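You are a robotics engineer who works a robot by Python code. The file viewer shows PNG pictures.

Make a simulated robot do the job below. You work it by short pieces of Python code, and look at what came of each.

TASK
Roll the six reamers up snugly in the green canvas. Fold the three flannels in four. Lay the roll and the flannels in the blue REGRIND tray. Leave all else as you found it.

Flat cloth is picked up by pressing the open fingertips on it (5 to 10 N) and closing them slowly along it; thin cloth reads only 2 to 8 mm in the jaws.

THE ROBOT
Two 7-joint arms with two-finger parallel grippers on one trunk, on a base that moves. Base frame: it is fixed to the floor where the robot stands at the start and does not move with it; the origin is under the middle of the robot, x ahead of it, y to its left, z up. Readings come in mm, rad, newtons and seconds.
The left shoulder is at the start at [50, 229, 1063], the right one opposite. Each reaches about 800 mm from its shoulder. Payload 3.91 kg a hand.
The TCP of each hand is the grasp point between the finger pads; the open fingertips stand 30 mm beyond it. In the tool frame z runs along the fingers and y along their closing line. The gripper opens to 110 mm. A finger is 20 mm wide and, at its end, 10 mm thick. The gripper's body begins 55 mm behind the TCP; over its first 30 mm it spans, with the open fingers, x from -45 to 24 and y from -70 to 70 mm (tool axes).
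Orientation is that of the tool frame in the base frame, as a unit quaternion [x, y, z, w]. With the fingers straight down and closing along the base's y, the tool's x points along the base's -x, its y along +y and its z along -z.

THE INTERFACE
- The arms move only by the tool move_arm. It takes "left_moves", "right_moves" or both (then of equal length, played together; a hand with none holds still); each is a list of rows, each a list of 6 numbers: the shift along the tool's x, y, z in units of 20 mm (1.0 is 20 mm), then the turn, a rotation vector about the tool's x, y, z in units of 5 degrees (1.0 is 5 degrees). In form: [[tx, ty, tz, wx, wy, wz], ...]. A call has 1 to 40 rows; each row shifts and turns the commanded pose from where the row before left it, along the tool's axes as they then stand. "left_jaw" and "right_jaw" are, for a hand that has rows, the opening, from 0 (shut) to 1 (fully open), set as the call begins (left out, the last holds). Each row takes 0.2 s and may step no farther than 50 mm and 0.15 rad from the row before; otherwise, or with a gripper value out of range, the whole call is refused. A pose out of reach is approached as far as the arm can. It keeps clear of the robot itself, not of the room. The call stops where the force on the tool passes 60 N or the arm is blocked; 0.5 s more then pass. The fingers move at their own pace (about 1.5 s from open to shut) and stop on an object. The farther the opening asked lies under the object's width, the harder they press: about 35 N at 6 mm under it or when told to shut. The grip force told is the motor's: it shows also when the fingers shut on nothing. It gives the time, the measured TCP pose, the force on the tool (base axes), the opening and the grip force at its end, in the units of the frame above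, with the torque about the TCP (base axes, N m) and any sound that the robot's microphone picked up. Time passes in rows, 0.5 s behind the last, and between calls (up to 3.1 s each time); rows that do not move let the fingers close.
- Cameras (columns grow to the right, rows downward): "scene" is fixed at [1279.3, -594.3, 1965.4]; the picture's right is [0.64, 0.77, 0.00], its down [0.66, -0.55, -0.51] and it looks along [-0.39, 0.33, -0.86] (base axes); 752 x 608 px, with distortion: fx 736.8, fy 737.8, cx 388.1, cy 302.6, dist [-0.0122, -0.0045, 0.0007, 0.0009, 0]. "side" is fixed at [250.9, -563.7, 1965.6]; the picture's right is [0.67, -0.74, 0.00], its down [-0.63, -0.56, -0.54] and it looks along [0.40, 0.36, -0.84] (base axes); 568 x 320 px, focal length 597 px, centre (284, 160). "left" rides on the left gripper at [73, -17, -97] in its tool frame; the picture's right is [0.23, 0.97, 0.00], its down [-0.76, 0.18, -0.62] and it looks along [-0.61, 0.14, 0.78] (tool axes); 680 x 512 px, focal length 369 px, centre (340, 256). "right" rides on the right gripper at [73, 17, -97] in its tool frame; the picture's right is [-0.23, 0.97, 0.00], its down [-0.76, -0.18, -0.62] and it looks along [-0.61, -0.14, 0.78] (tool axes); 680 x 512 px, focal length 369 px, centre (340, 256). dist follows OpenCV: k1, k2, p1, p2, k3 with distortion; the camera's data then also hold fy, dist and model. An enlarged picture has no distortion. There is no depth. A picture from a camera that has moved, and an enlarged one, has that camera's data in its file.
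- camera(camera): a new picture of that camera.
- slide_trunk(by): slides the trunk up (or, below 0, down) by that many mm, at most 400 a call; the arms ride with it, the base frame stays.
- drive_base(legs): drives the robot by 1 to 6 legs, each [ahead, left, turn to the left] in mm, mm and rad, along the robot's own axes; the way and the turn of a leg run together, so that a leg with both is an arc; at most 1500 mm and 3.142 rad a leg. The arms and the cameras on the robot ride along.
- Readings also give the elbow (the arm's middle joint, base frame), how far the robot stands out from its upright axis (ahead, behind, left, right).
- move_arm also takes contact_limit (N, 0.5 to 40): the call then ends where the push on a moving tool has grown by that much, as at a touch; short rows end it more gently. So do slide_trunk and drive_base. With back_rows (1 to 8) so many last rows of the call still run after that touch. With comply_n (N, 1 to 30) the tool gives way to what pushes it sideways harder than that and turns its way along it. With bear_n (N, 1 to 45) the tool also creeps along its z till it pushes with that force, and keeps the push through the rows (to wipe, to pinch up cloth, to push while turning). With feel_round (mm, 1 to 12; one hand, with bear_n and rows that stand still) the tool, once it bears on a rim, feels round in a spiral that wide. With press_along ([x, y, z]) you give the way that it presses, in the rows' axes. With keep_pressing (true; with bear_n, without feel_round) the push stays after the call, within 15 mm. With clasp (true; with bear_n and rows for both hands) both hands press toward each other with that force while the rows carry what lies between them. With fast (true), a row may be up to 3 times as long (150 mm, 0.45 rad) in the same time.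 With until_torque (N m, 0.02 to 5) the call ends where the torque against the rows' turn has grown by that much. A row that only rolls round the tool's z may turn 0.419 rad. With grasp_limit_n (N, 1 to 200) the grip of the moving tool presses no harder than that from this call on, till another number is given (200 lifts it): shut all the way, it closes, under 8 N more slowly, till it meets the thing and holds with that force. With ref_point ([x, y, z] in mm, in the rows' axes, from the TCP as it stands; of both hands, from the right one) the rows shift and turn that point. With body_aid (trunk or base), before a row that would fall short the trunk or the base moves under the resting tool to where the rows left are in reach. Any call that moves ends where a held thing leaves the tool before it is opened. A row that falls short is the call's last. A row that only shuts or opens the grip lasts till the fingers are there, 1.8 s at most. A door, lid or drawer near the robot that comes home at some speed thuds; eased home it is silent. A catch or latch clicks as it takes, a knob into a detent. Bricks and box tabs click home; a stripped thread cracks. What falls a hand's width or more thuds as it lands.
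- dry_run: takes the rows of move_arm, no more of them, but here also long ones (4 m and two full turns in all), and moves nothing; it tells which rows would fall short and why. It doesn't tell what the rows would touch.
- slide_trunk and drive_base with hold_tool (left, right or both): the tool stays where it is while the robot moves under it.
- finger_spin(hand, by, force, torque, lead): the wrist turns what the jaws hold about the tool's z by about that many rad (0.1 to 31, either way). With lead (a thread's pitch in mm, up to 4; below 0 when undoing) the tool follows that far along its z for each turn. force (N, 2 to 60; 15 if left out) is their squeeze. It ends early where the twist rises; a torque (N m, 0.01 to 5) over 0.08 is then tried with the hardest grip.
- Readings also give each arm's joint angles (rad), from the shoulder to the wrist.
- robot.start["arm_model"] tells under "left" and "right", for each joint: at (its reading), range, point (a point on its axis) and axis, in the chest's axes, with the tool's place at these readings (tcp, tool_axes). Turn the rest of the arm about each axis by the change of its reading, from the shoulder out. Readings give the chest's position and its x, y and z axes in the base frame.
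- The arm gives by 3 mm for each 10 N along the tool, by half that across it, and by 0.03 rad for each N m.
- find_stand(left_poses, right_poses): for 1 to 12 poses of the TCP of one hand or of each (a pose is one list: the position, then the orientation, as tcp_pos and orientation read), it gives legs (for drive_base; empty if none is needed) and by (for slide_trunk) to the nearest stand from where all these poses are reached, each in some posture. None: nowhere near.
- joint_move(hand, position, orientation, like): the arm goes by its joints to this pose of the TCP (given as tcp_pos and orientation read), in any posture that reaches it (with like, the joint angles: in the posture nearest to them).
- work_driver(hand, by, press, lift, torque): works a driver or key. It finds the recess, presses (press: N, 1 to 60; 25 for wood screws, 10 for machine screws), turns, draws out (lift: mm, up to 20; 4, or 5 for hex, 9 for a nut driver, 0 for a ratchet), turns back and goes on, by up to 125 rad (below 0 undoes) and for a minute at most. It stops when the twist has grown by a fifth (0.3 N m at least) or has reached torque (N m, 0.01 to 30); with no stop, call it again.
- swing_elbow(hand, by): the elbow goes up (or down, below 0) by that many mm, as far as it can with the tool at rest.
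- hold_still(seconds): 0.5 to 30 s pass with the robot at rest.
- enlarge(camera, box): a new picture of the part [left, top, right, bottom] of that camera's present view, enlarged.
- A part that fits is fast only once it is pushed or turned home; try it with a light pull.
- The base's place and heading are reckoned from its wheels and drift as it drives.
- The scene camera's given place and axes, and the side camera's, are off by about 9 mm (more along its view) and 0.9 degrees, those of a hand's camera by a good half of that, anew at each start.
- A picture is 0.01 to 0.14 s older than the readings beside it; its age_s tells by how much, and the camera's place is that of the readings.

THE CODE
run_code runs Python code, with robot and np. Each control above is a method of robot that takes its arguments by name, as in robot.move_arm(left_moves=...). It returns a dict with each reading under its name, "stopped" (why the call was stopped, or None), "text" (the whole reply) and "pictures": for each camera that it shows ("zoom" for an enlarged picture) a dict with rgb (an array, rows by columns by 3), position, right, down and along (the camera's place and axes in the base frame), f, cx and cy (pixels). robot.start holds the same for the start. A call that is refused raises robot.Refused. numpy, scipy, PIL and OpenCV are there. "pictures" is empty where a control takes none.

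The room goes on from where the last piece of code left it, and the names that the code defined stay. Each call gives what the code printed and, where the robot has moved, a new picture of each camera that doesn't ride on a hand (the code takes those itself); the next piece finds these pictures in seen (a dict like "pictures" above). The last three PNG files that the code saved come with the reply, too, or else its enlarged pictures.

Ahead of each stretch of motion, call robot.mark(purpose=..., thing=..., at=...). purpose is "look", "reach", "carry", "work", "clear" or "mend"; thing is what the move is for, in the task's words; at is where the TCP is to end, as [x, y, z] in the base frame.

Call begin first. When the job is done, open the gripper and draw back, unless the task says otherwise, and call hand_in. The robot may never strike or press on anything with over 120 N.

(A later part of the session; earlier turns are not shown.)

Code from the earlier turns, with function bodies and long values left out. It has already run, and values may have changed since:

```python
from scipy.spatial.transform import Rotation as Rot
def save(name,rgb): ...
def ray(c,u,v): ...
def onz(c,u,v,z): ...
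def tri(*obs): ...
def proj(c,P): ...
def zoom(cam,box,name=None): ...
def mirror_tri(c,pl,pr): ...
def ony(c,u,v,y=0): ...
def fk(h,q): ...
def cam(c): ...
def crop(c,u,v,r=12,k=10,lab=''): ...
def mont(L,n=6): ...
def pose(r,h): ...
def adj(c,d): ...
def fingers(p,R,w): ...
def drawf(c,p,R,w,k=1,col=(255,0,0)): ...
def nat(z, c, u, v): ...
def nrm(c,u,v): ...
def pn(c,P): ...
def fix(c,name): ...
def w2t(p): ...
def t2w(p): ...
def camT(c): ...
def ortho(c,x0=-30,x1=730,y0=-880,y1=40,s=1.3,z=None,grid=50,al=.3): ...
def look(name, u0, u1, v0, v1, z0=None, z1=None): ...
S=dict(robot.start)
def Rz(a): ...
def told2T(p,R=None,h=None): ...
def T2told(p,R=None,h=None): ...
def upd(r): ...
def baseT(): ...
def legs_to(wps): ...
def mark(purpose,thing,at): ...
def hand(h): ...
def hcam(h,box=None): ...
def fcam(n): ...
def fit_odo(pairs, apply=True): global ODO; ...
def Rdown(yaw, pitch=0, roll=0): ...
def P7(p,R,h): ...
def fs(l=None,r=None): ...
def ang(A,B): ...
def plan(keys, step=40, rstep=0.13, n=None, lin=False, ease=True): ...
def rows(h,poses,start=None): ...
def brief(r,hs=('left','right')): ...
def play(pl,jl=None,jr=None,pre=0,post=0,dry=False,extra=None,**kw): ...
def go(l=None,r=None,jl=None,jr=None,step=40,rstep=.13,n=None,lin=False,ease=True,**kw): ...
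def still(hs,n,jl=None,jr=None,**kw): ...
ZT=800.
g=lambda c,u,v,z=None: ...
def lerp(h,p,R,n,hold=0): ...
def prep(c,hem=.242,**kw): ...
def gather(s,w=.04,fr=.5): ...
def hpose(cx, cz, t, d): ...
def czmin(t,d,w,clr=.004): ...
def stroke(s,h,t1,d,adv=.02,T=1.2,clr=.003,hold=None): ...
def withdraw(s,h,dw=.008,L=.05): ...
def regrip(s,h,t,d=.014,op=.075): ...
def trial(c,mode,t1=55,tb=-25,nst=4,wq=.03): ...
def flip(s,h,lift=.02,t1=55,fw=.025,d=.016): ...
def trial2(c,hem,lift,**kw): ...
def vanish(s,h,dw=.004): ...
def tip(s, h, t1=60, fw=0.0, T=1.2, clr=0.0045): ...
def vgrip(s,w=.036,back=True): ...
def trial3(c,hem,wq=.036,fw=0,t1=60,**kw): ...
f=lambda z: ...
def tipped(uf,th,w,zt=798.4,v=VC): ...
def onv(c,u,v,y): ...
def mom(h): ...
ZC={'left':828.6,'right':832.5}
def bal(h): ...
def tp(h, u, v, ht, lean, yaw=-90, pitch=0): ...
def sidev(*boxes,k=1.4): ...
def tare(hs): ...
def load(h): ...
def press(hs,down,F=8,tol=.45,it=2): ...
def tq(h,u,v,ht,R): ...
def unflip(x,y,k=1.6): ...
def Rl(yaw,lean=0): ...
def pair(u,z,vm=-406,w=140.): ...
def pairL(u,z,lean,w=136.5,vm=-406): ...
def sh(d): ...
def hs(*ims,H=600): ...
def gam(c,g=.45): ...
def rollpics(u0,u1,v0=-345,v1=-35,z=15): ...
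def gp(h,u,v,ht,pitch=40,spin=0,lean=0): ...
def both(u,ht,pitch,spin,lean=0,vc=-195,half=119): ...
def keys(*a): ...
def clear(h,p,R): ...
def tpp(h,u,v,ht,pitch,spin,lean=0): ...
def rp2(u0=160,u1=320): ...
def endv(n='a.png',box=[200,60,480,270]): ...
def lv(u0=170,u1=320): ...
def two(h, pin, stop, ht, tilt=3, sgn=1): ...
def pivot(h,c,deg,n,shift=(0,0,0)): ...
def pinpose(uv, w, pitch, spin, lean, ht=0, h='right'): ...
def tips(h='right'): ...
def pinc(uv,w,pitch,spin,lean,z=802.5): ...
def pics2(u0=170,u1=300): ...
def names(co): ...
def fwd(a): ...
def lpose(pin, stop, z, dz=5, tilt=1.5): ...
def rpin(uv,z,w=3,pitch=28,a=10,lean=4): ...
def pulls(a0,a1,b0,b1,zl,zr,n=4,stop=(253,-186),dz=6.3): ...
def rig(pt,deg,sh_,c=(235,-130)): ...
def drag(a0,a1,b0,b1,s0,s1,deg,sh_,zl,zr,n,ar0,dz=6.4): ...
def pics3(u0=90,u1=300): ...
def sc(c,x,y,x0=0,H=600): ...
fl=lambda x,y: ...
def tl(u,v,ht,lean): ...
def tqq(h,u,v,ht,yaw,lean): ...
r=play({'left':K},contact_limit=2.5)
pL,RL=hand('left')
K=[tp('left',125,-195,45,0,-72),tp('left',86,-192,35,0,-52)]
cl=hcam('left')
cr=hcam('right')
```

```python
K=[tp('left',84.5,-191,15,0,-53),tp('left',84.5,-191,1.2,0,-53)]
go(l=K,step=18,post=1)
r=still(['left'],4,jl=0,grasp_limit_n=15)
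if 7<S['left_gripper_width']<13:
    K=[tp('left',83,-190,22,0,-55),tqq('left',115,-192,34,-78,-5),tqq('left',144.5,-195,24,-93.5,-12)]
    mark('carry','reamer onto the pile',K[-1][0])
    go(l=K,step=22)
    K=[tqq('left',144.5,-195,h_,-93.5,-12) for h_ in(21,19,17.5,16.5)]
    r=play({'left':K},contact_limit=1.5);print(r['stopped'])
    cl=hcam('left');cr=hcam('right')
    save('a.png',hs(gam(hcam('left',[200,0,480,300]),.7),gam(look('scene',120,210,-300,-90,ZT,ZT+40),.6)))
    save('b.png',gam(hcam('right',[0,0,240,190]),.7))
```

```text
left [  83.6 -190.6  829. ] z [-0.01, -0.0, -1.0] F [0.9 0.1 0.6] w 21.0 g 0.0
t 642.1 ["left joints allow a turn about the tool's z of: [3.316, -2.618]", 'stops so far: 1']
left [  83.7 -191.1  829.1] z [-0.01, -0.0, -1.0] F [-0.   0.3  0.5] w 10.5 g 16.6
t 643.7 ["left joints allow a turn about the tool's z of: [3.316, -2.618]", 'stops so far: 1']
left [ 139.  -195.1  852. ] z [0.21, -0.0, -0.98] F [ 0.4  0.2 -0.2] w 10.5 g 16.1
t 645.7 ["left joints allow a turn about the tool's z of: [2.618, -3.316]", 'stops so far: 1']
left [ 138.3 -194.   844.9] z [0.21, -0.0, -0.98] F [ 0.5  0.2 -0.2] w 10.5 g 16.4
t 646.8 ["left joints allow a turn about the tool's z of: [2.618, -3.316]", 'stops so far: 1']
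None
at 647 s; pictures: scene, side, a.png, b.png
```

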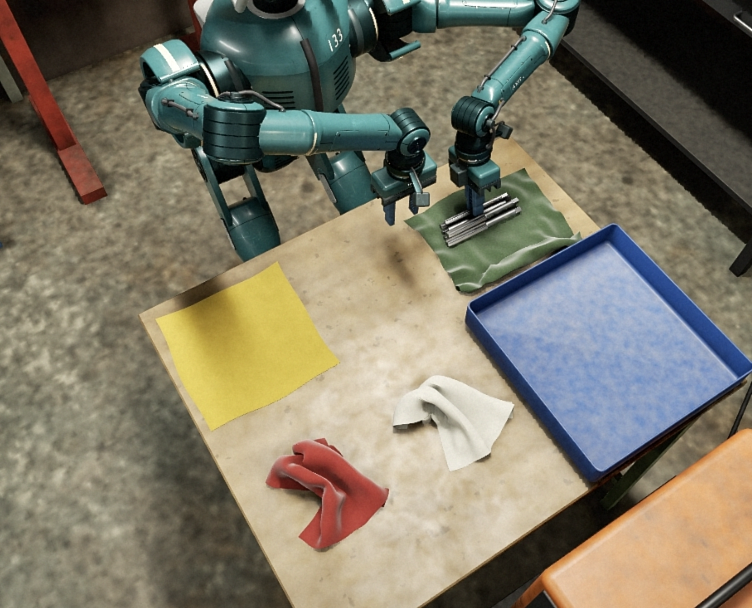

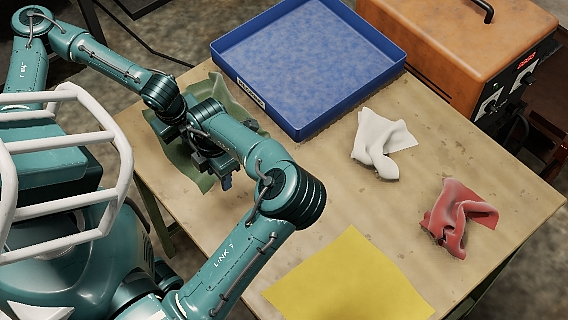

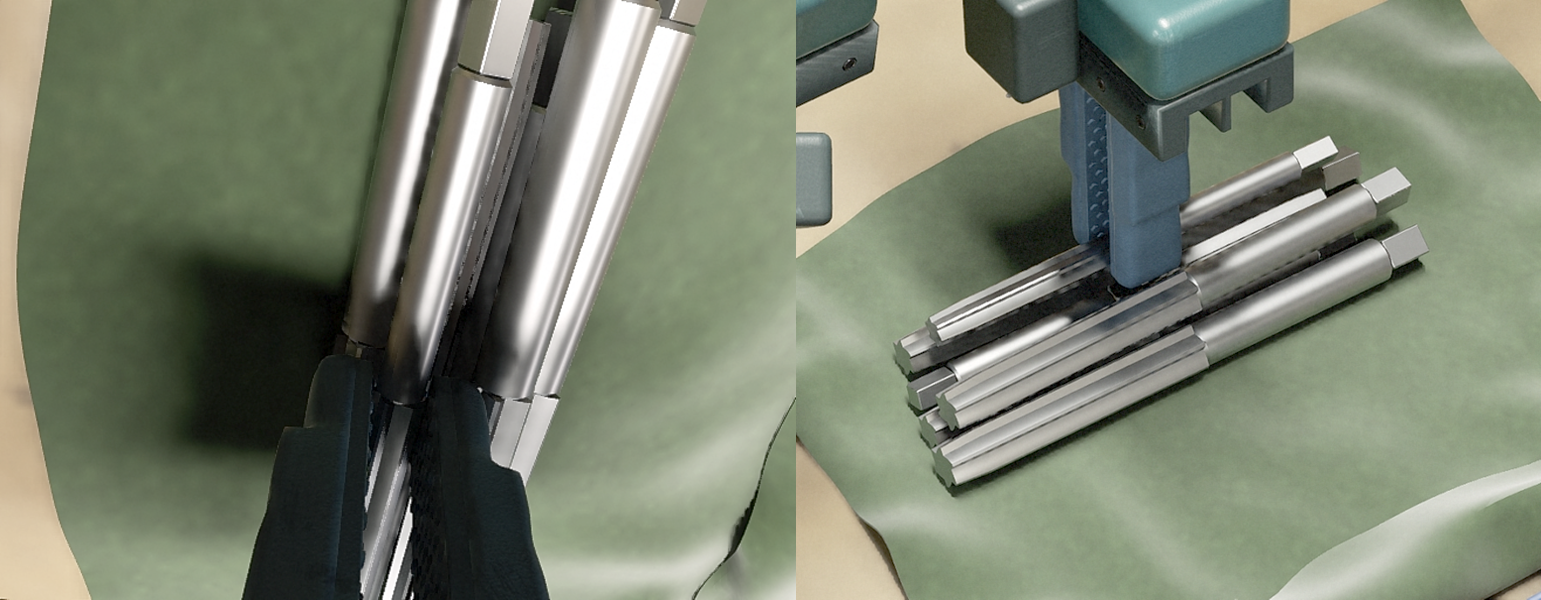

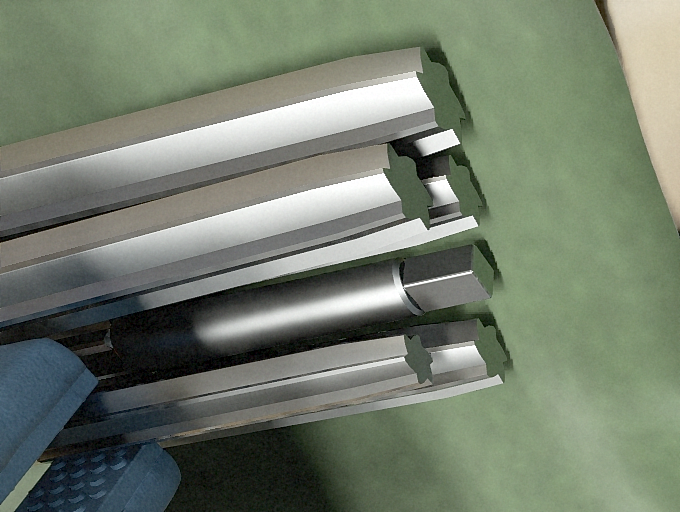

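```python
pL,RL=hand('left')
play({'left':[(pL+[-.5,0,-2],RL)]})
pL,RL=hand('left')
mark('clear','reamer',pL+[0,0,25])
play({'left':[(pL+[-1,0,0],RL),(pL+[-3,0,8],RL),(pL+[-5,0,22],RL)]},jl=15)
Kl=[tp('left',128,-135,48,0,-55),tp('left',104,-66,35,0,-8)]
pr,Rr=hand('right')
Kr=[tp('right',104,-325,55,0,-180),tp('right',94,-290,35,0,-180)]
mark('reach','green canvas: near corners',Kl[-1][0])
go(l=Kl,r=Kr,step=30,rstep=.145,jl=42)
cl=hcam('left');cr=hcam('right')
save('a.png',hs(gam({'rgb':ortho(cl,50,200,-170,-20,4.5,ZT-1,10,.12)},.8),gam({'rgb':ortho(cr,50,200,-350,-200,4.5,ZT+3,10,.12)},.8),H=675))
c1=look('scene',40,320,-340,-20)
save('b.png',gam({'rgb':ortho(c1,40,320,-345,-15,3.2,ZT+8,10,.12)},.7))
```

```text
left [ 137.5 -194.8  842.9] z [0.21, -0.0, -0.98] F [0.2 0.1 0.8] w 10.5 g 16.6
t 647.3 ["left joints allow a turn about the tool's z of: [2.618, -3.316]", 'stops so far: 1']
left [ 132.2 -194.9  864.6] z [0.21, 0.0, -0.98] F [0.4 0.1 0.2] w 14.4 g 0.1
t 648.3 ["left joints allow a turn about the tool's z of: [2.618, -3.316]", 'stops so far: 1']
left [103.8 -65.8 863.3] z [0.0, -0.0, -1.0] F [0.5 0.3 0.5] w 41.4 g 0.2
right [  93.9 -289.5  867.9] z [0.0, -0.0, -1.0] F [-0.4 -0.   0.6] w 42.0 g 0.1
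t 651.4 ["left joints allow a turn about the tool's z of: [3.491, -2.269]", "right joints allow a turn about the tool's z of: [1.571, -4.712]", 'stops so far: 1']
at 651 s; pictures: scene, side, a.png, b.png
```

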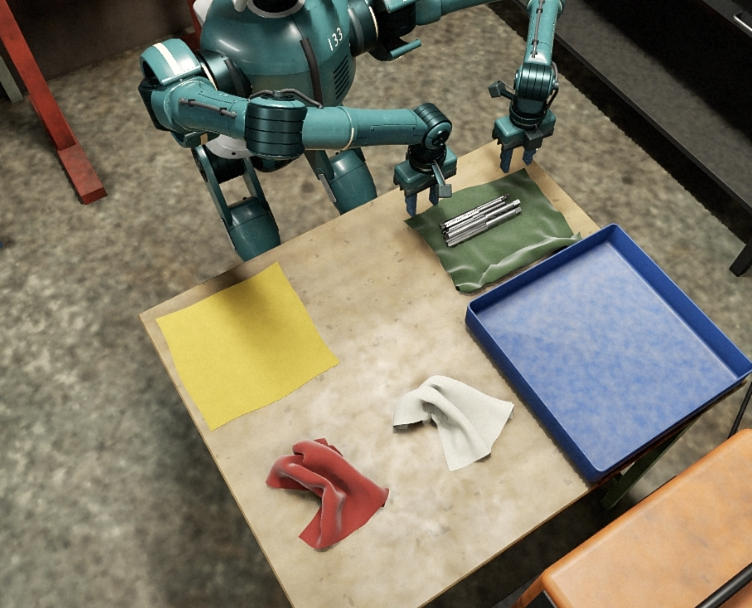

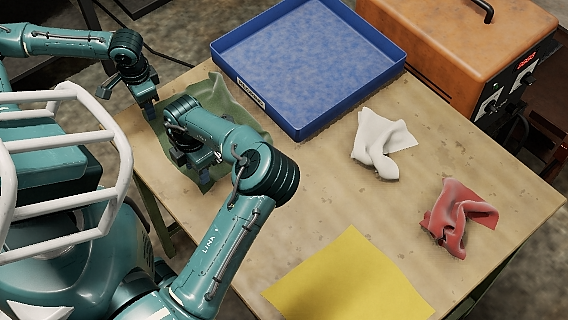

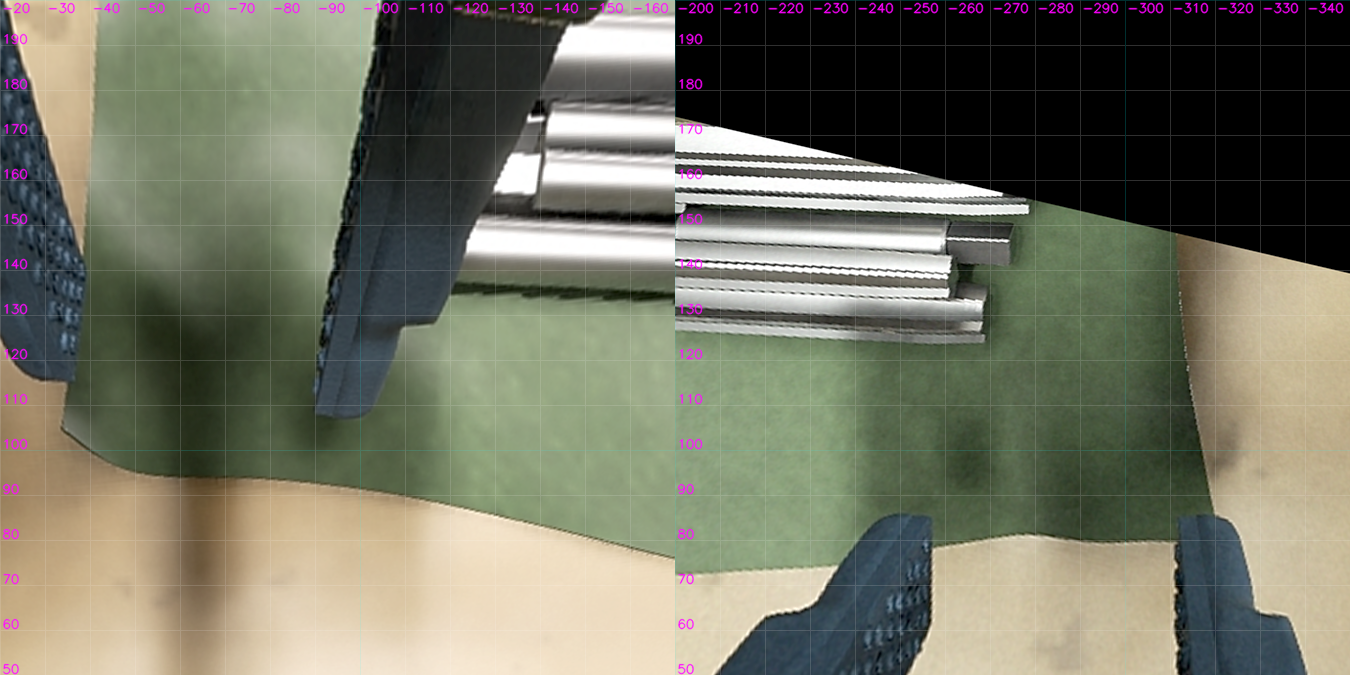

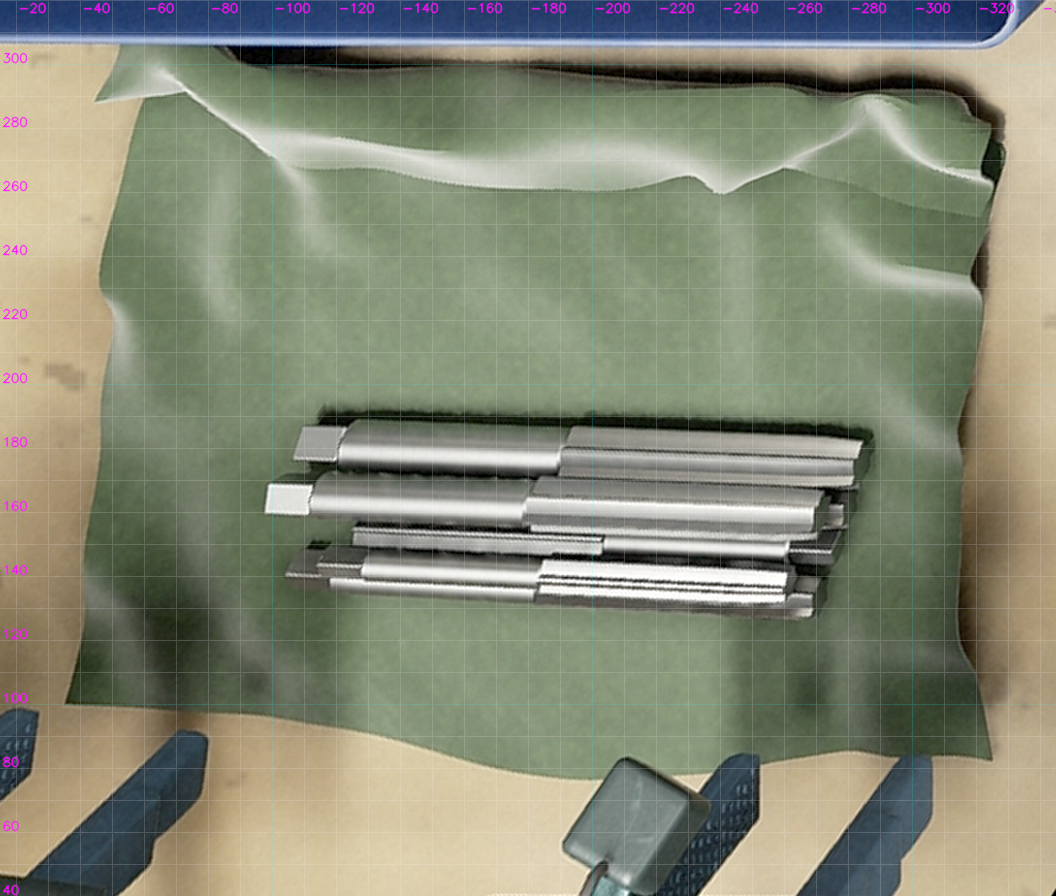

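```python
Kl=[tp('left',101.5,-63,15,0,0),tp('left',101.5,-63,3,0,0)]
Kr=[tp('right',87,-295,15,0,-180),tp('right',87,-295,2.5,0,-180)]
go(l=Kl,r=Kr,step=16,jl=27,jr=27,grasp_limit_n=200)
press(['left','right'],4,F=8)
mark('work','green canvas: pinch the near corners',hand('left')[0])
r=upd(robot.move_arm(left_moves=sh(-11),right_moves=sh(-11),left_jaw=0,right_jaw=0,bear_n=8));brief(r,['left','right'])
save('a.png',hs(gam(hcam('left'),.6)[::-1,::-1],gam(hcam('right'),.6)))
```

```text
left [101.3 -63.1 831.4] z [-0.0, -0.0, -1.0] F [0.6 0.1 0.6] w 26.4 g 0.0
right [  87.4 -296.   835. ] z [0.01, 0.0, -1.0] F [-0.5  0.3  0.5] w 27.0 g 0.0
t 652.4 ["left joints allow a turn about the tool's z of: [3.665, -2.269]", "right joints allow a turn about the tool's z of: [1.571, -4.712]", 'stops so far: 1']
left [101.4 -63.1 828.5] z [0.0, -0.0, -1.0] F [-0.6  1.6  8.2] w 26.4 g 0.2
right [  87.  -295.4  832.1] z [0.01, 0.0, -1.0] F [-0.2 -0.5  7.9] w 27.0 g 0.0
t 653.7 ["left joints allow a turn about the tool's z of: [3.665, -2.269]", "right joints allow a turn about the tool's z of: [1.571, -4.712]", 'stops so far: 1']
left balance 1.14 N 7.6 corr 0.49
right balance -0.13 N 7.4 corr 0
left balance -0.11 N 6.9 corr 0
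right balance -0.05 N 7.1 corr 0
left [101.7 -74.2 828.6] z [0.0, -0.01, -1.0] F [0.7 2.2 7.3] w 0.0 g 24.6
right [  87.3 -285.1  831.9] z [0.01, 0.0, -1.0] F [ 1.  -2.3  9.7] w 1.5 g 34.7
t 656.5 ["left joints allow a turn about the tool's z of: [3.665, -2.094]", "right joints allow a turn about the tool's z of: [1.396, -4.712]", 'stops so far: 1']
at 657 s; pictures: scene, side, a.png
```

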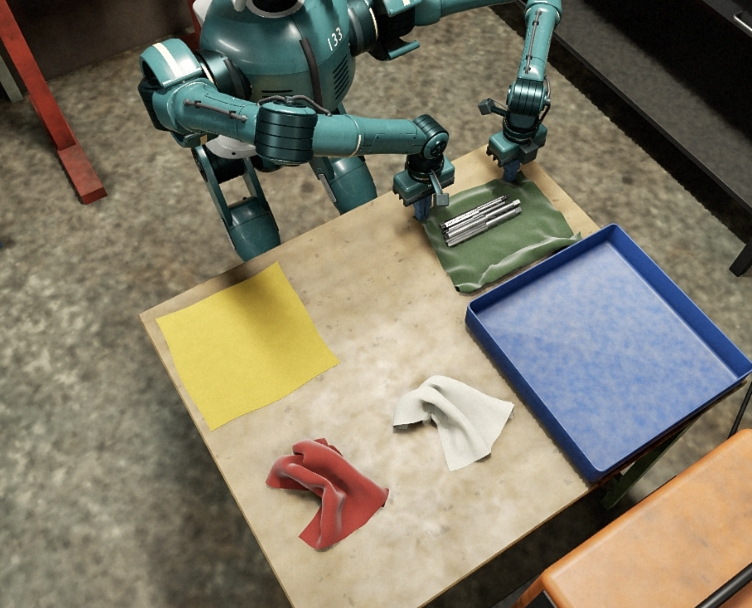

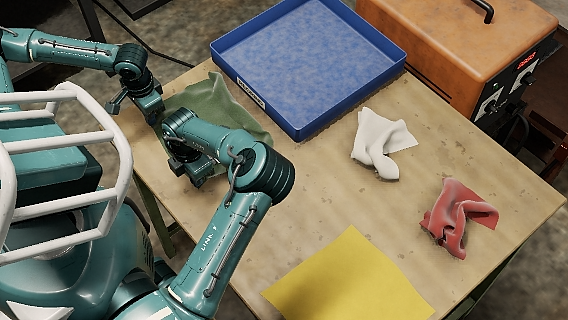

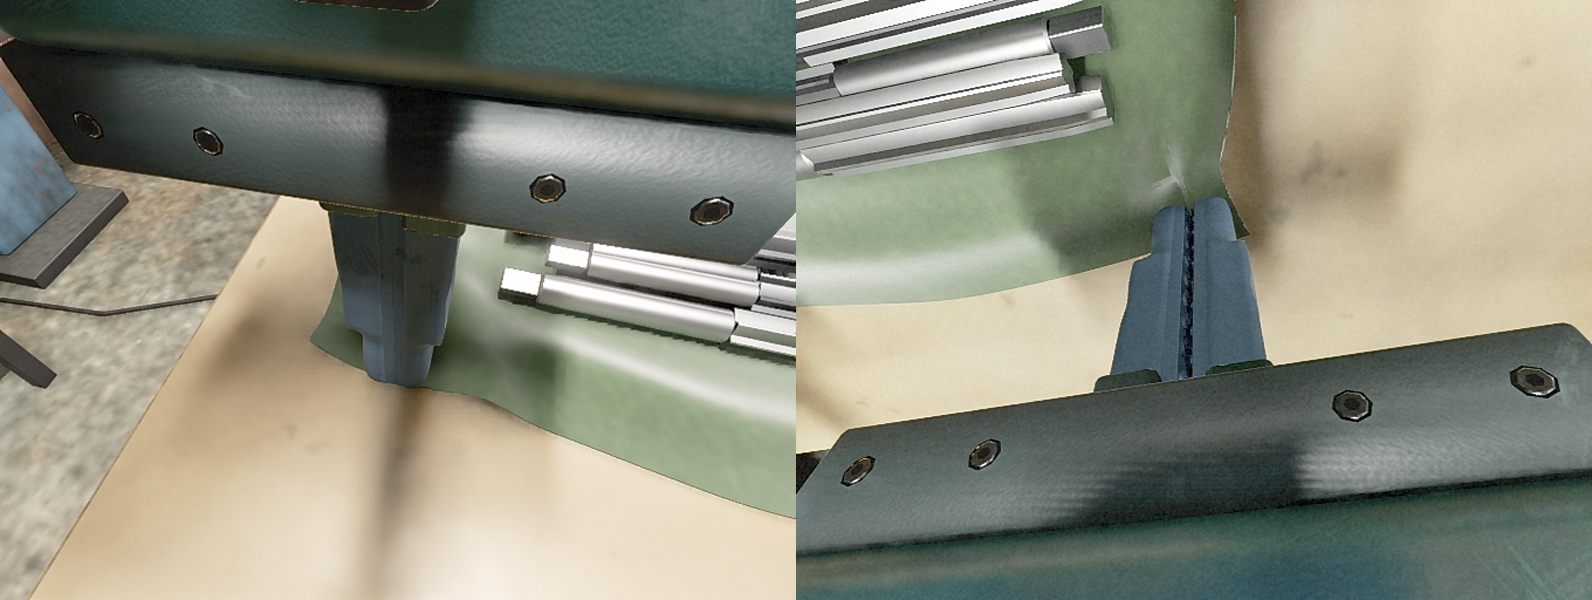

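```python
pL,RL=hand('left')
mark('mend','green canvas: left near corner',pL+[2,0,0])
play({'left':[(pL+[0,0,7],RL),(pL+[2,0,11],RL)]})
r=still(['left'],2,jl=40)
cl=hcam('left')
save('a.png',hs(gam({'rgb':ortho(cl,70,170,-130,-20,6,ZT-1,10,.12)},.8),gam(look('scene',80,200,-140,-30),.6)))
```

```text
left [103.  -74.1 836.7] z [0.0, -0.01, -1.0] F [ 0.7 -0.   0.4] w 0.0 g 23.9
t 658.2 ["left joints allow a turn about the tool's z of: [3.665, -2.094]", 'stops so far: 1']
left [102.7 -74.3 837.1] z [0.0, -0.01, -1.0] F [0.6 0.1 0.5] w 39.9 g 0.1
t 659.5 ["left joints allow a turn about the tool's z of: [3.665, -2.094]", 'stops so far: 1']
at 660 s; pictures: scene, side, a.png
```

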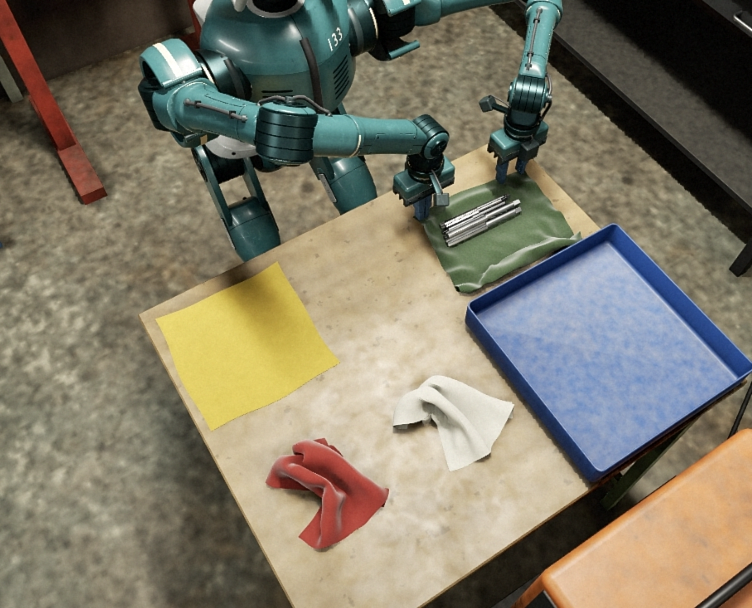

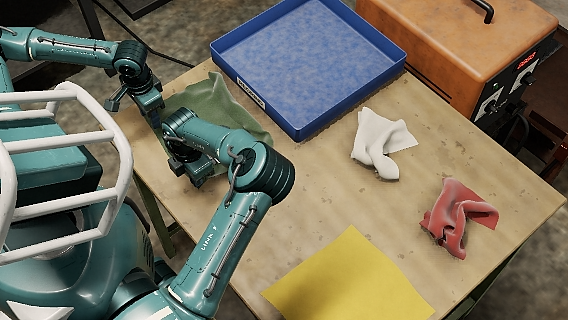

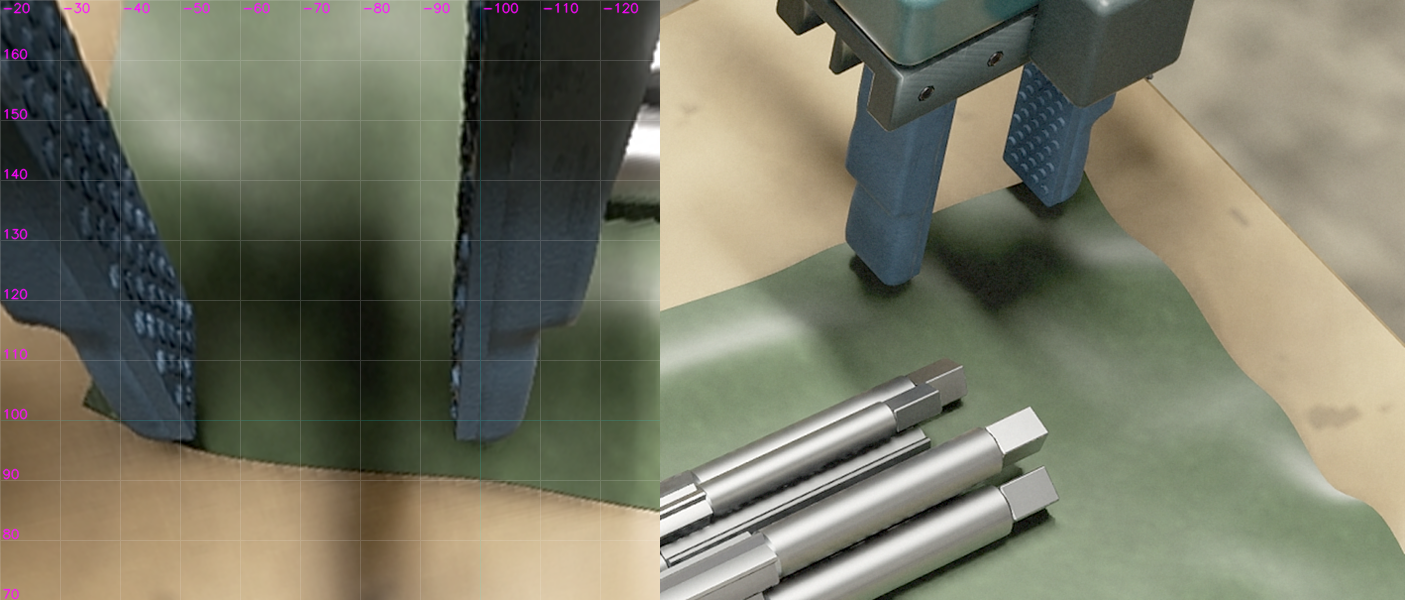

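```python
go(l=[tp('left',102.5,-72,2.5,0,0)],step=16)
press(['left'],4,F=8)
r=upd(robot.move_arm(left_moves=sh(-13),left_jaw=0,bear_n=8));brief(r,['left','right'])
save('a.png',hs(gam(hcam('left'),.6)[::-1,::-1],gam(look('scene',80,200,-300,-30),.6)))
```

```text
left [103.3 -71.7 830.4] z [-0.01, -0.0, -1.0] F [0.5 0.2 0.5] w 39.9 g 0.1
t 660.3 ["left joints allow a turn about the tool's z of: [3.665, -2.094]", 'stops so far: 1']
left [103.1 -72.  828.7] z [-0.0, -0.0, -1.0] F [0.1 1.3 6.4] w 39.9 g 0.1
t 661.7 ["left joints allow a turn about the tool's z of: [3.665, -2.094]", 'stops so far: 1']
left balance 0.75 N 5.9 corr 0.19
left balance 0.85 N 5.7 corr 0.21
left balance 0.72 N 6.3 corr 0.19
left [103.8 -85.5 828.8] z [0.0, -0.0, -1.0] F [ 0.5 -0.7  8.1] w 2.4 g 6.6
right [  87.2 -285.1  831.9] z [0.01, 0.0, -1.0] F [ 0.9 -1.8  9.6] w 1.5 g 35.2
t 664.9 ["left joints allow a turn about the tool's z of: [3.84, -2.094]", 'stops so far: 1']
at 665 s; pictures: scene, side, a.png
```

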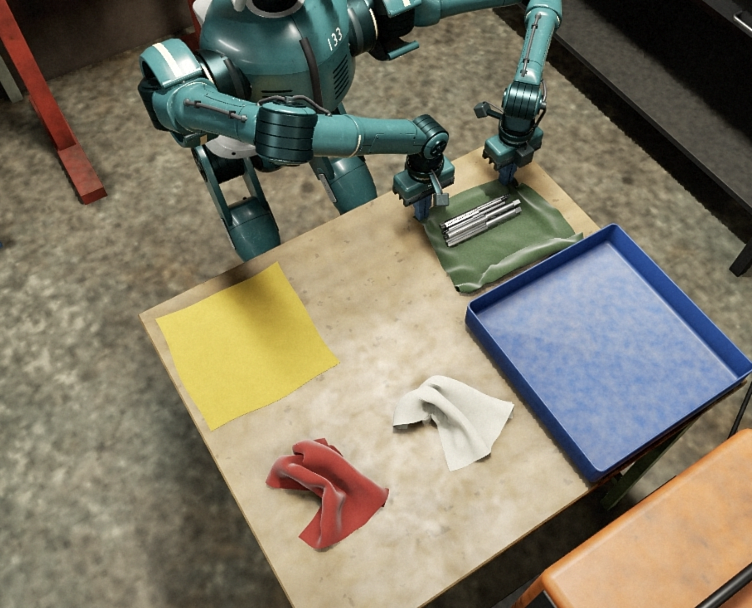

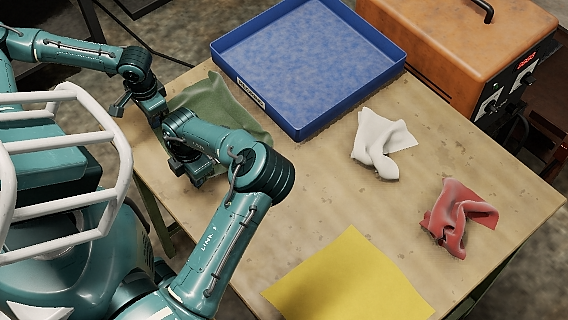

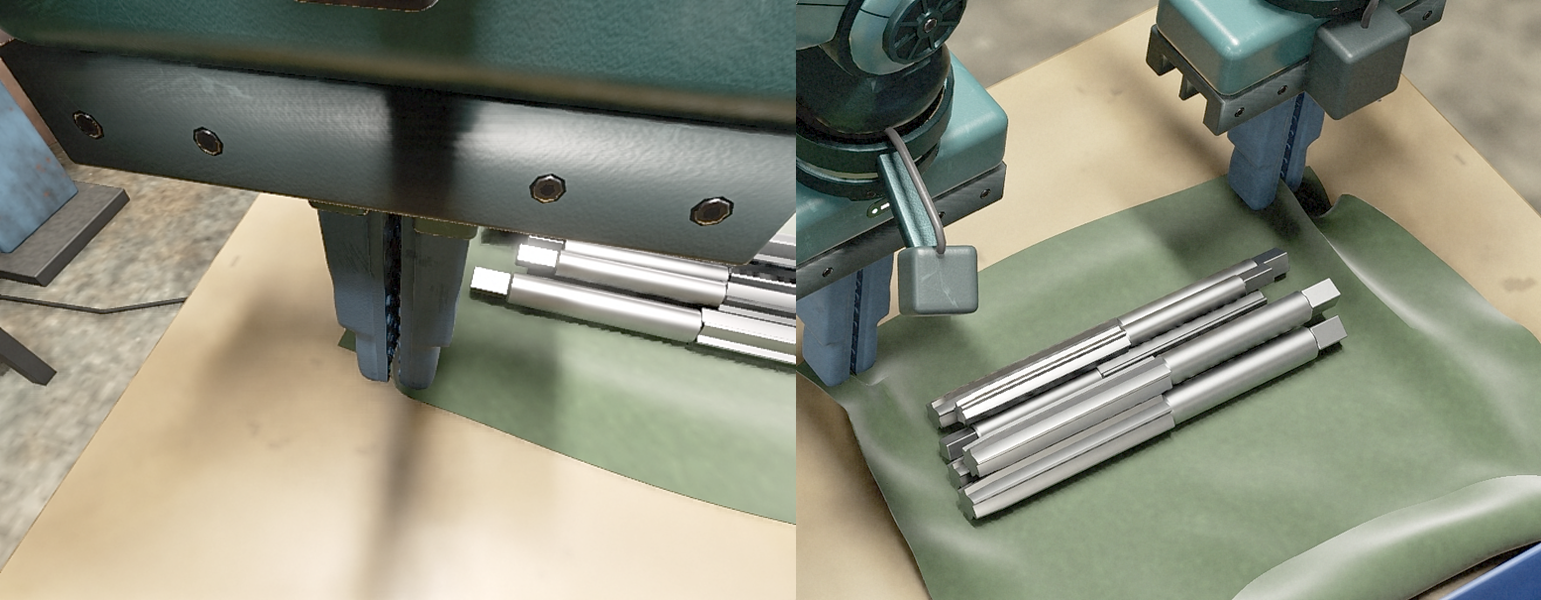

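```python
Kl=[tqq('left',u_,-86.5,h_,0,l_) for u_,h_,l_ in((104,11,3),(112,27,16),(132,38,33),(152,37,48))]
Kr=[tqq('right',u_,-284,h_,-180,l_) for u_,h_,l_ in((89,11,3),(100,27,15),(122,38,31),(143,37,44))]
o=go(l=Kl,r=Kr,step=14,rstep=.1,dry=True)
if 'every row' in o['text']:
    mark('work','green canvas: fold the short flap over the reamers',Kl[-1][0])
    go(l=Kl,r=Kr,step=14,rstep=.1)
    save('a.png',hs(gam(hcam('left'),.6)[::-1,::-1],gam(hcam('right'),.6)))
    save('b.png',hs(gam(look('scene',80,230,-330,-40),.6),gam(look('side',80,230,-330,-40),.6)))
```

```text
11 rows: every row is in reach
left [173.4 -86.7 852.4] z [-0.75, -0.0, -0.67] F [-0.2 -0.3  0. ] w 2.4 g 6.1
right [ 163.4 -284.1  857.2] z [-0.7, 0.0, -0.71] F [-0.8  0.2  0.2] w 1.5 g 34.9
t 667.6 ["left joints allow a turn about the tool's z of: [3.316, -2.618]", "right joints allow a turn about the tool's z of: [2.094, -3.84]", 'stops so far: 1']
at 668 s; pictures: scene, side, a.png, b.png
```

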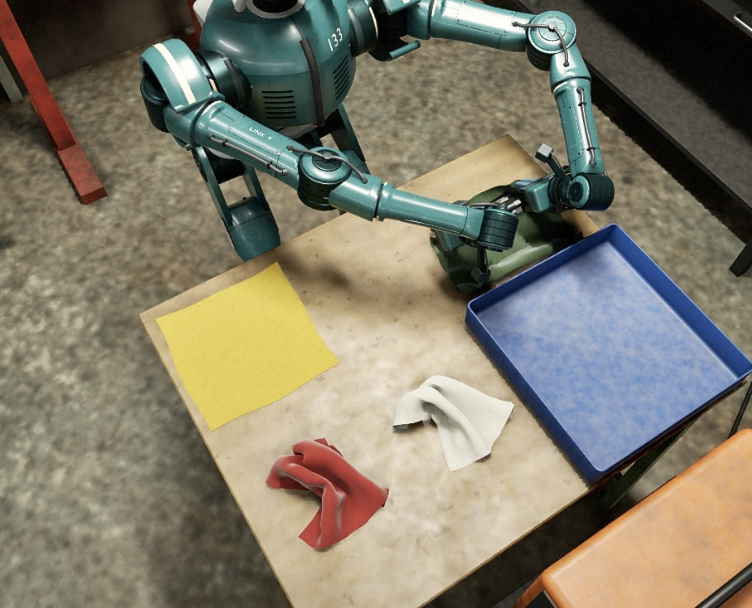

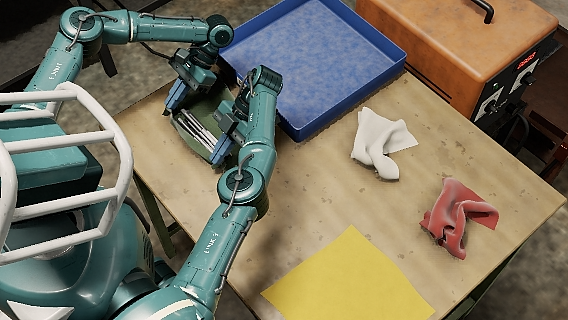

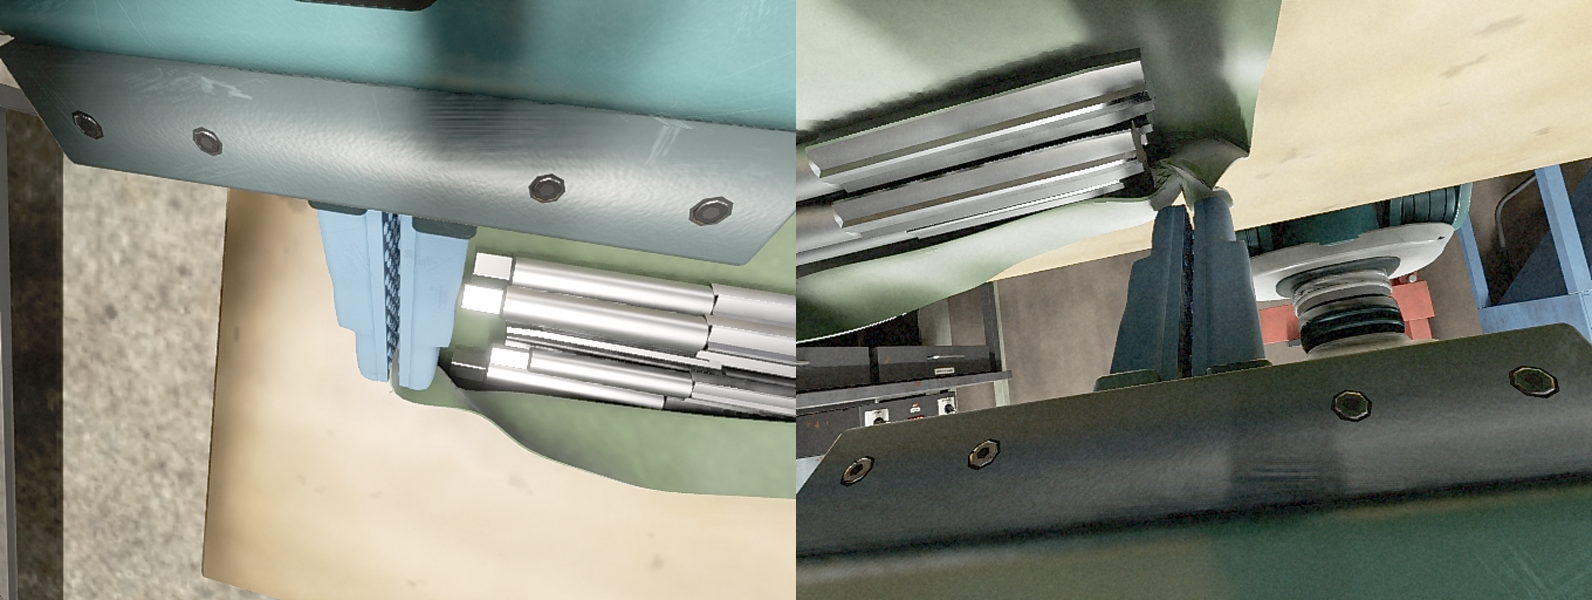

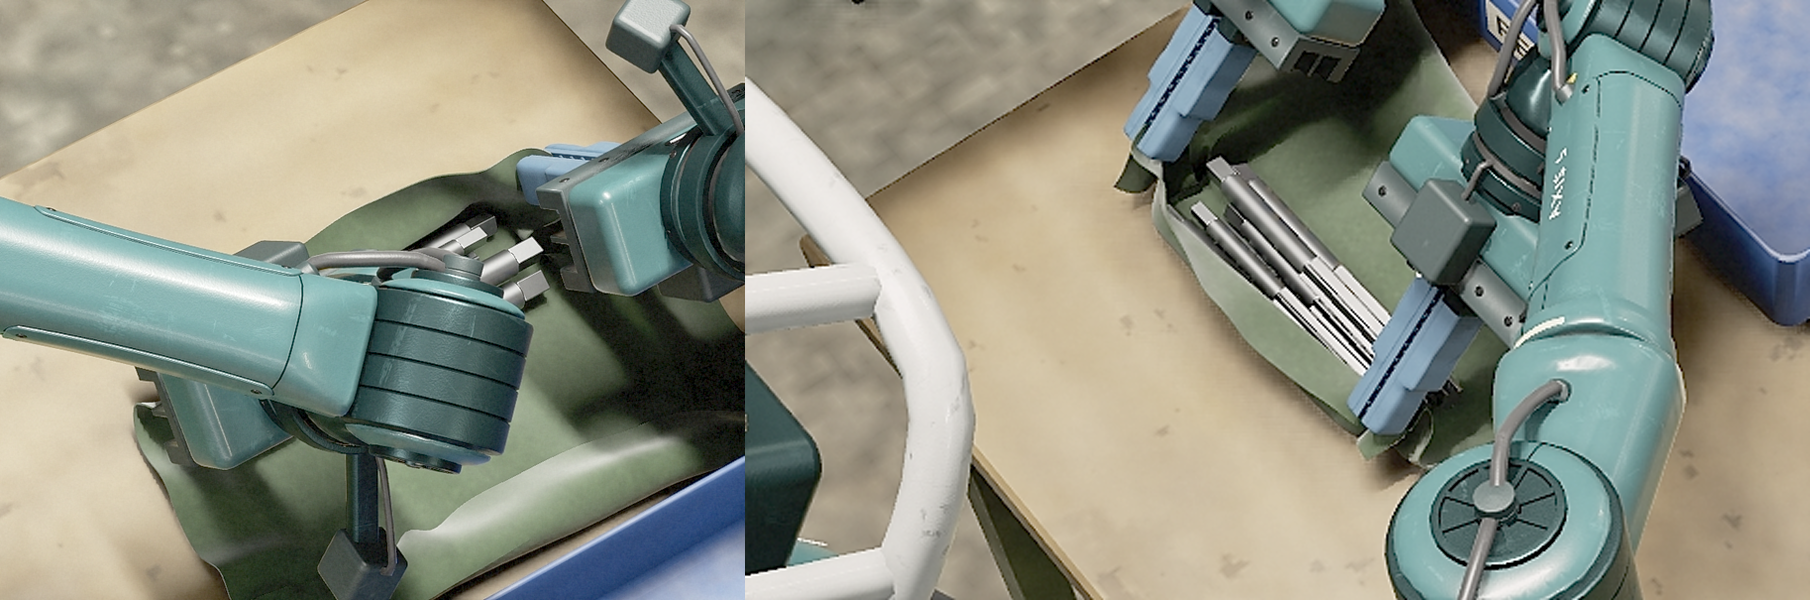

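```python
def tipc(h):
    p,R=hand(h);q=p+R@[0,0,30];return np.r_[q[:2],q[2]-(ZC[h]-30)]
print(tipc('left'),tipc('right'))
a=tipc('left');b=tipc('right')
Kl=[tqq('left',a[0]+5,a[1]+3.5,a[2]+2,0,50),tqq('left',a[0]+16,a[1]+4,a[2]+1,0,54)]
Kr=[tqq('right',b[0]+5,b[1]-3.5,b[2]+2,-180,45),tqq('right',b[0]+16,b[1]-4,b[2]+1,-180,46)]
o=go(l=Kl,r=Kr,step=7,rstep=.1,dry=True)
def foldpics():
    save('a.png',hs(gam(hcam('left'),.6)[::-1,::-1],gam(hcam('right'),.6)))
    save('b.png',hs(gam(look('scene',80,230,-330,-40),.6),gam(look('side',80,230,-330,-40),.6)))
if 'every row' in o['text']:
    go(l=Kl,r=Kr,step=7,rstep=.1);foldpics()
```

```text
[151.  -86.7  33.8] [ 142.4 -284.1   33.3]
4 rows: right hand would fall short: row 2, 3 (row 2: joint 2, 6 at its end (1 is at the shoulder); short by 4.0 mm and 0.0 rad; no clear posture reaches the last pose from here; it does with the base 100.0 mm ahead and 0.0 to the left; it does with the tool turned by [0.367, -0.035, -0.384] rad about the base axes; with body_aid the robot looks for a place from which the rows are in reach)
at 668 s; pictures: scene, side
```

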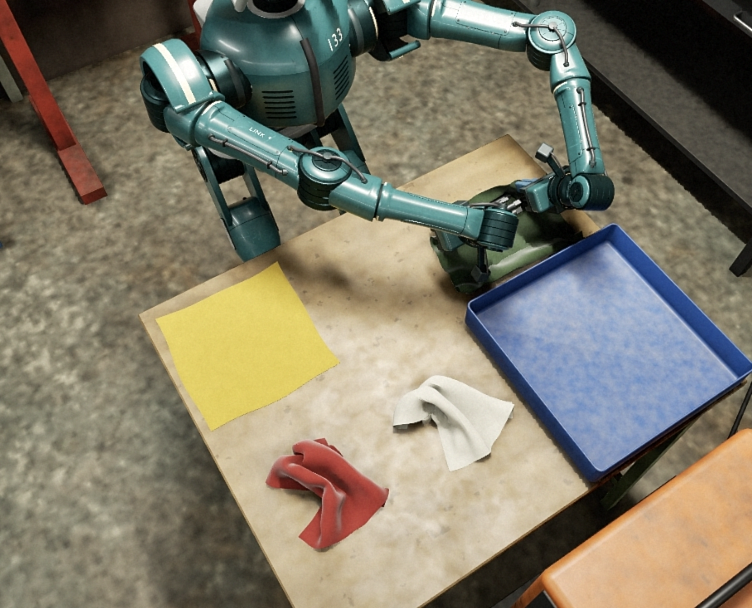

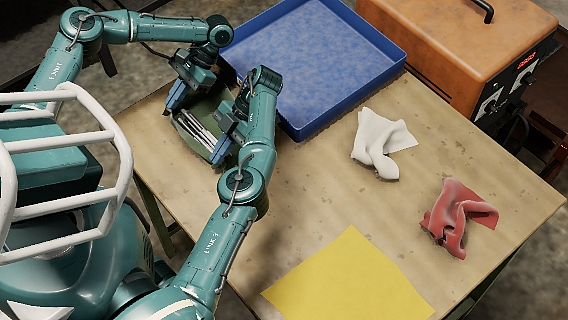

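```python
def tq3(h,u,v,ht,yaw,lean,pitch=0):
    s=1 if h=='right' else -1
    R=Rot.from_euler('x',s*pitch,degrees=True).as_matrix()@Rl(yaw,lean);return (np.array([u,v,ZC[h]-30+ht])-R@[0,0,30],R)
Kl=[tq3('left',a[0]+5,a[1]+3.5,a[2]+2,0,50),tq3('left',a[0]+16,a[1]+4,a[2]+1,0,54)]
Kr=[tq3('right',b[0]+5,b[1]-3.5,b[2]+2,-180,44,7),tq3('right',b[0]+16,b[1]-4,b[2]+1,-180,44,16)]
print(Kr[-1][1][:,2])
o=go(l=Kl,r=Kr,step=7,rstep=.1,dry=True)
if 'every row' in o['text']:
    go(l=Kl,r=Kr,step=7,rstep=.1);foldpics();print(tipc('left'),tipc('right'))
```

```text
[-0.7  0.2 -0.7]
4 rows: every row is in reach
left [191.3 -81.8 850.4] z [-0.81, 0.0, -0.59] F [-0.1  0.1  0.7] w 2.4 g 5.8
right [ 179.5 -293.1  857.6] z [-0.69, 0.2, -0.7] F [-1.2  0.3 -0.1] w 1.5 g 35.1
t 668.9 ["left joints allow a turn about the tool's z of: [3.142, -2.793]", "right joints allow a turn about the tool's z of: [2.269, -3.84]", 'stops so far: 1']
[167.  -81.8  34.1] [ 158.8 -287.2   34.2]
at 669 s; pictures: scene, side, a.png, b.png
```

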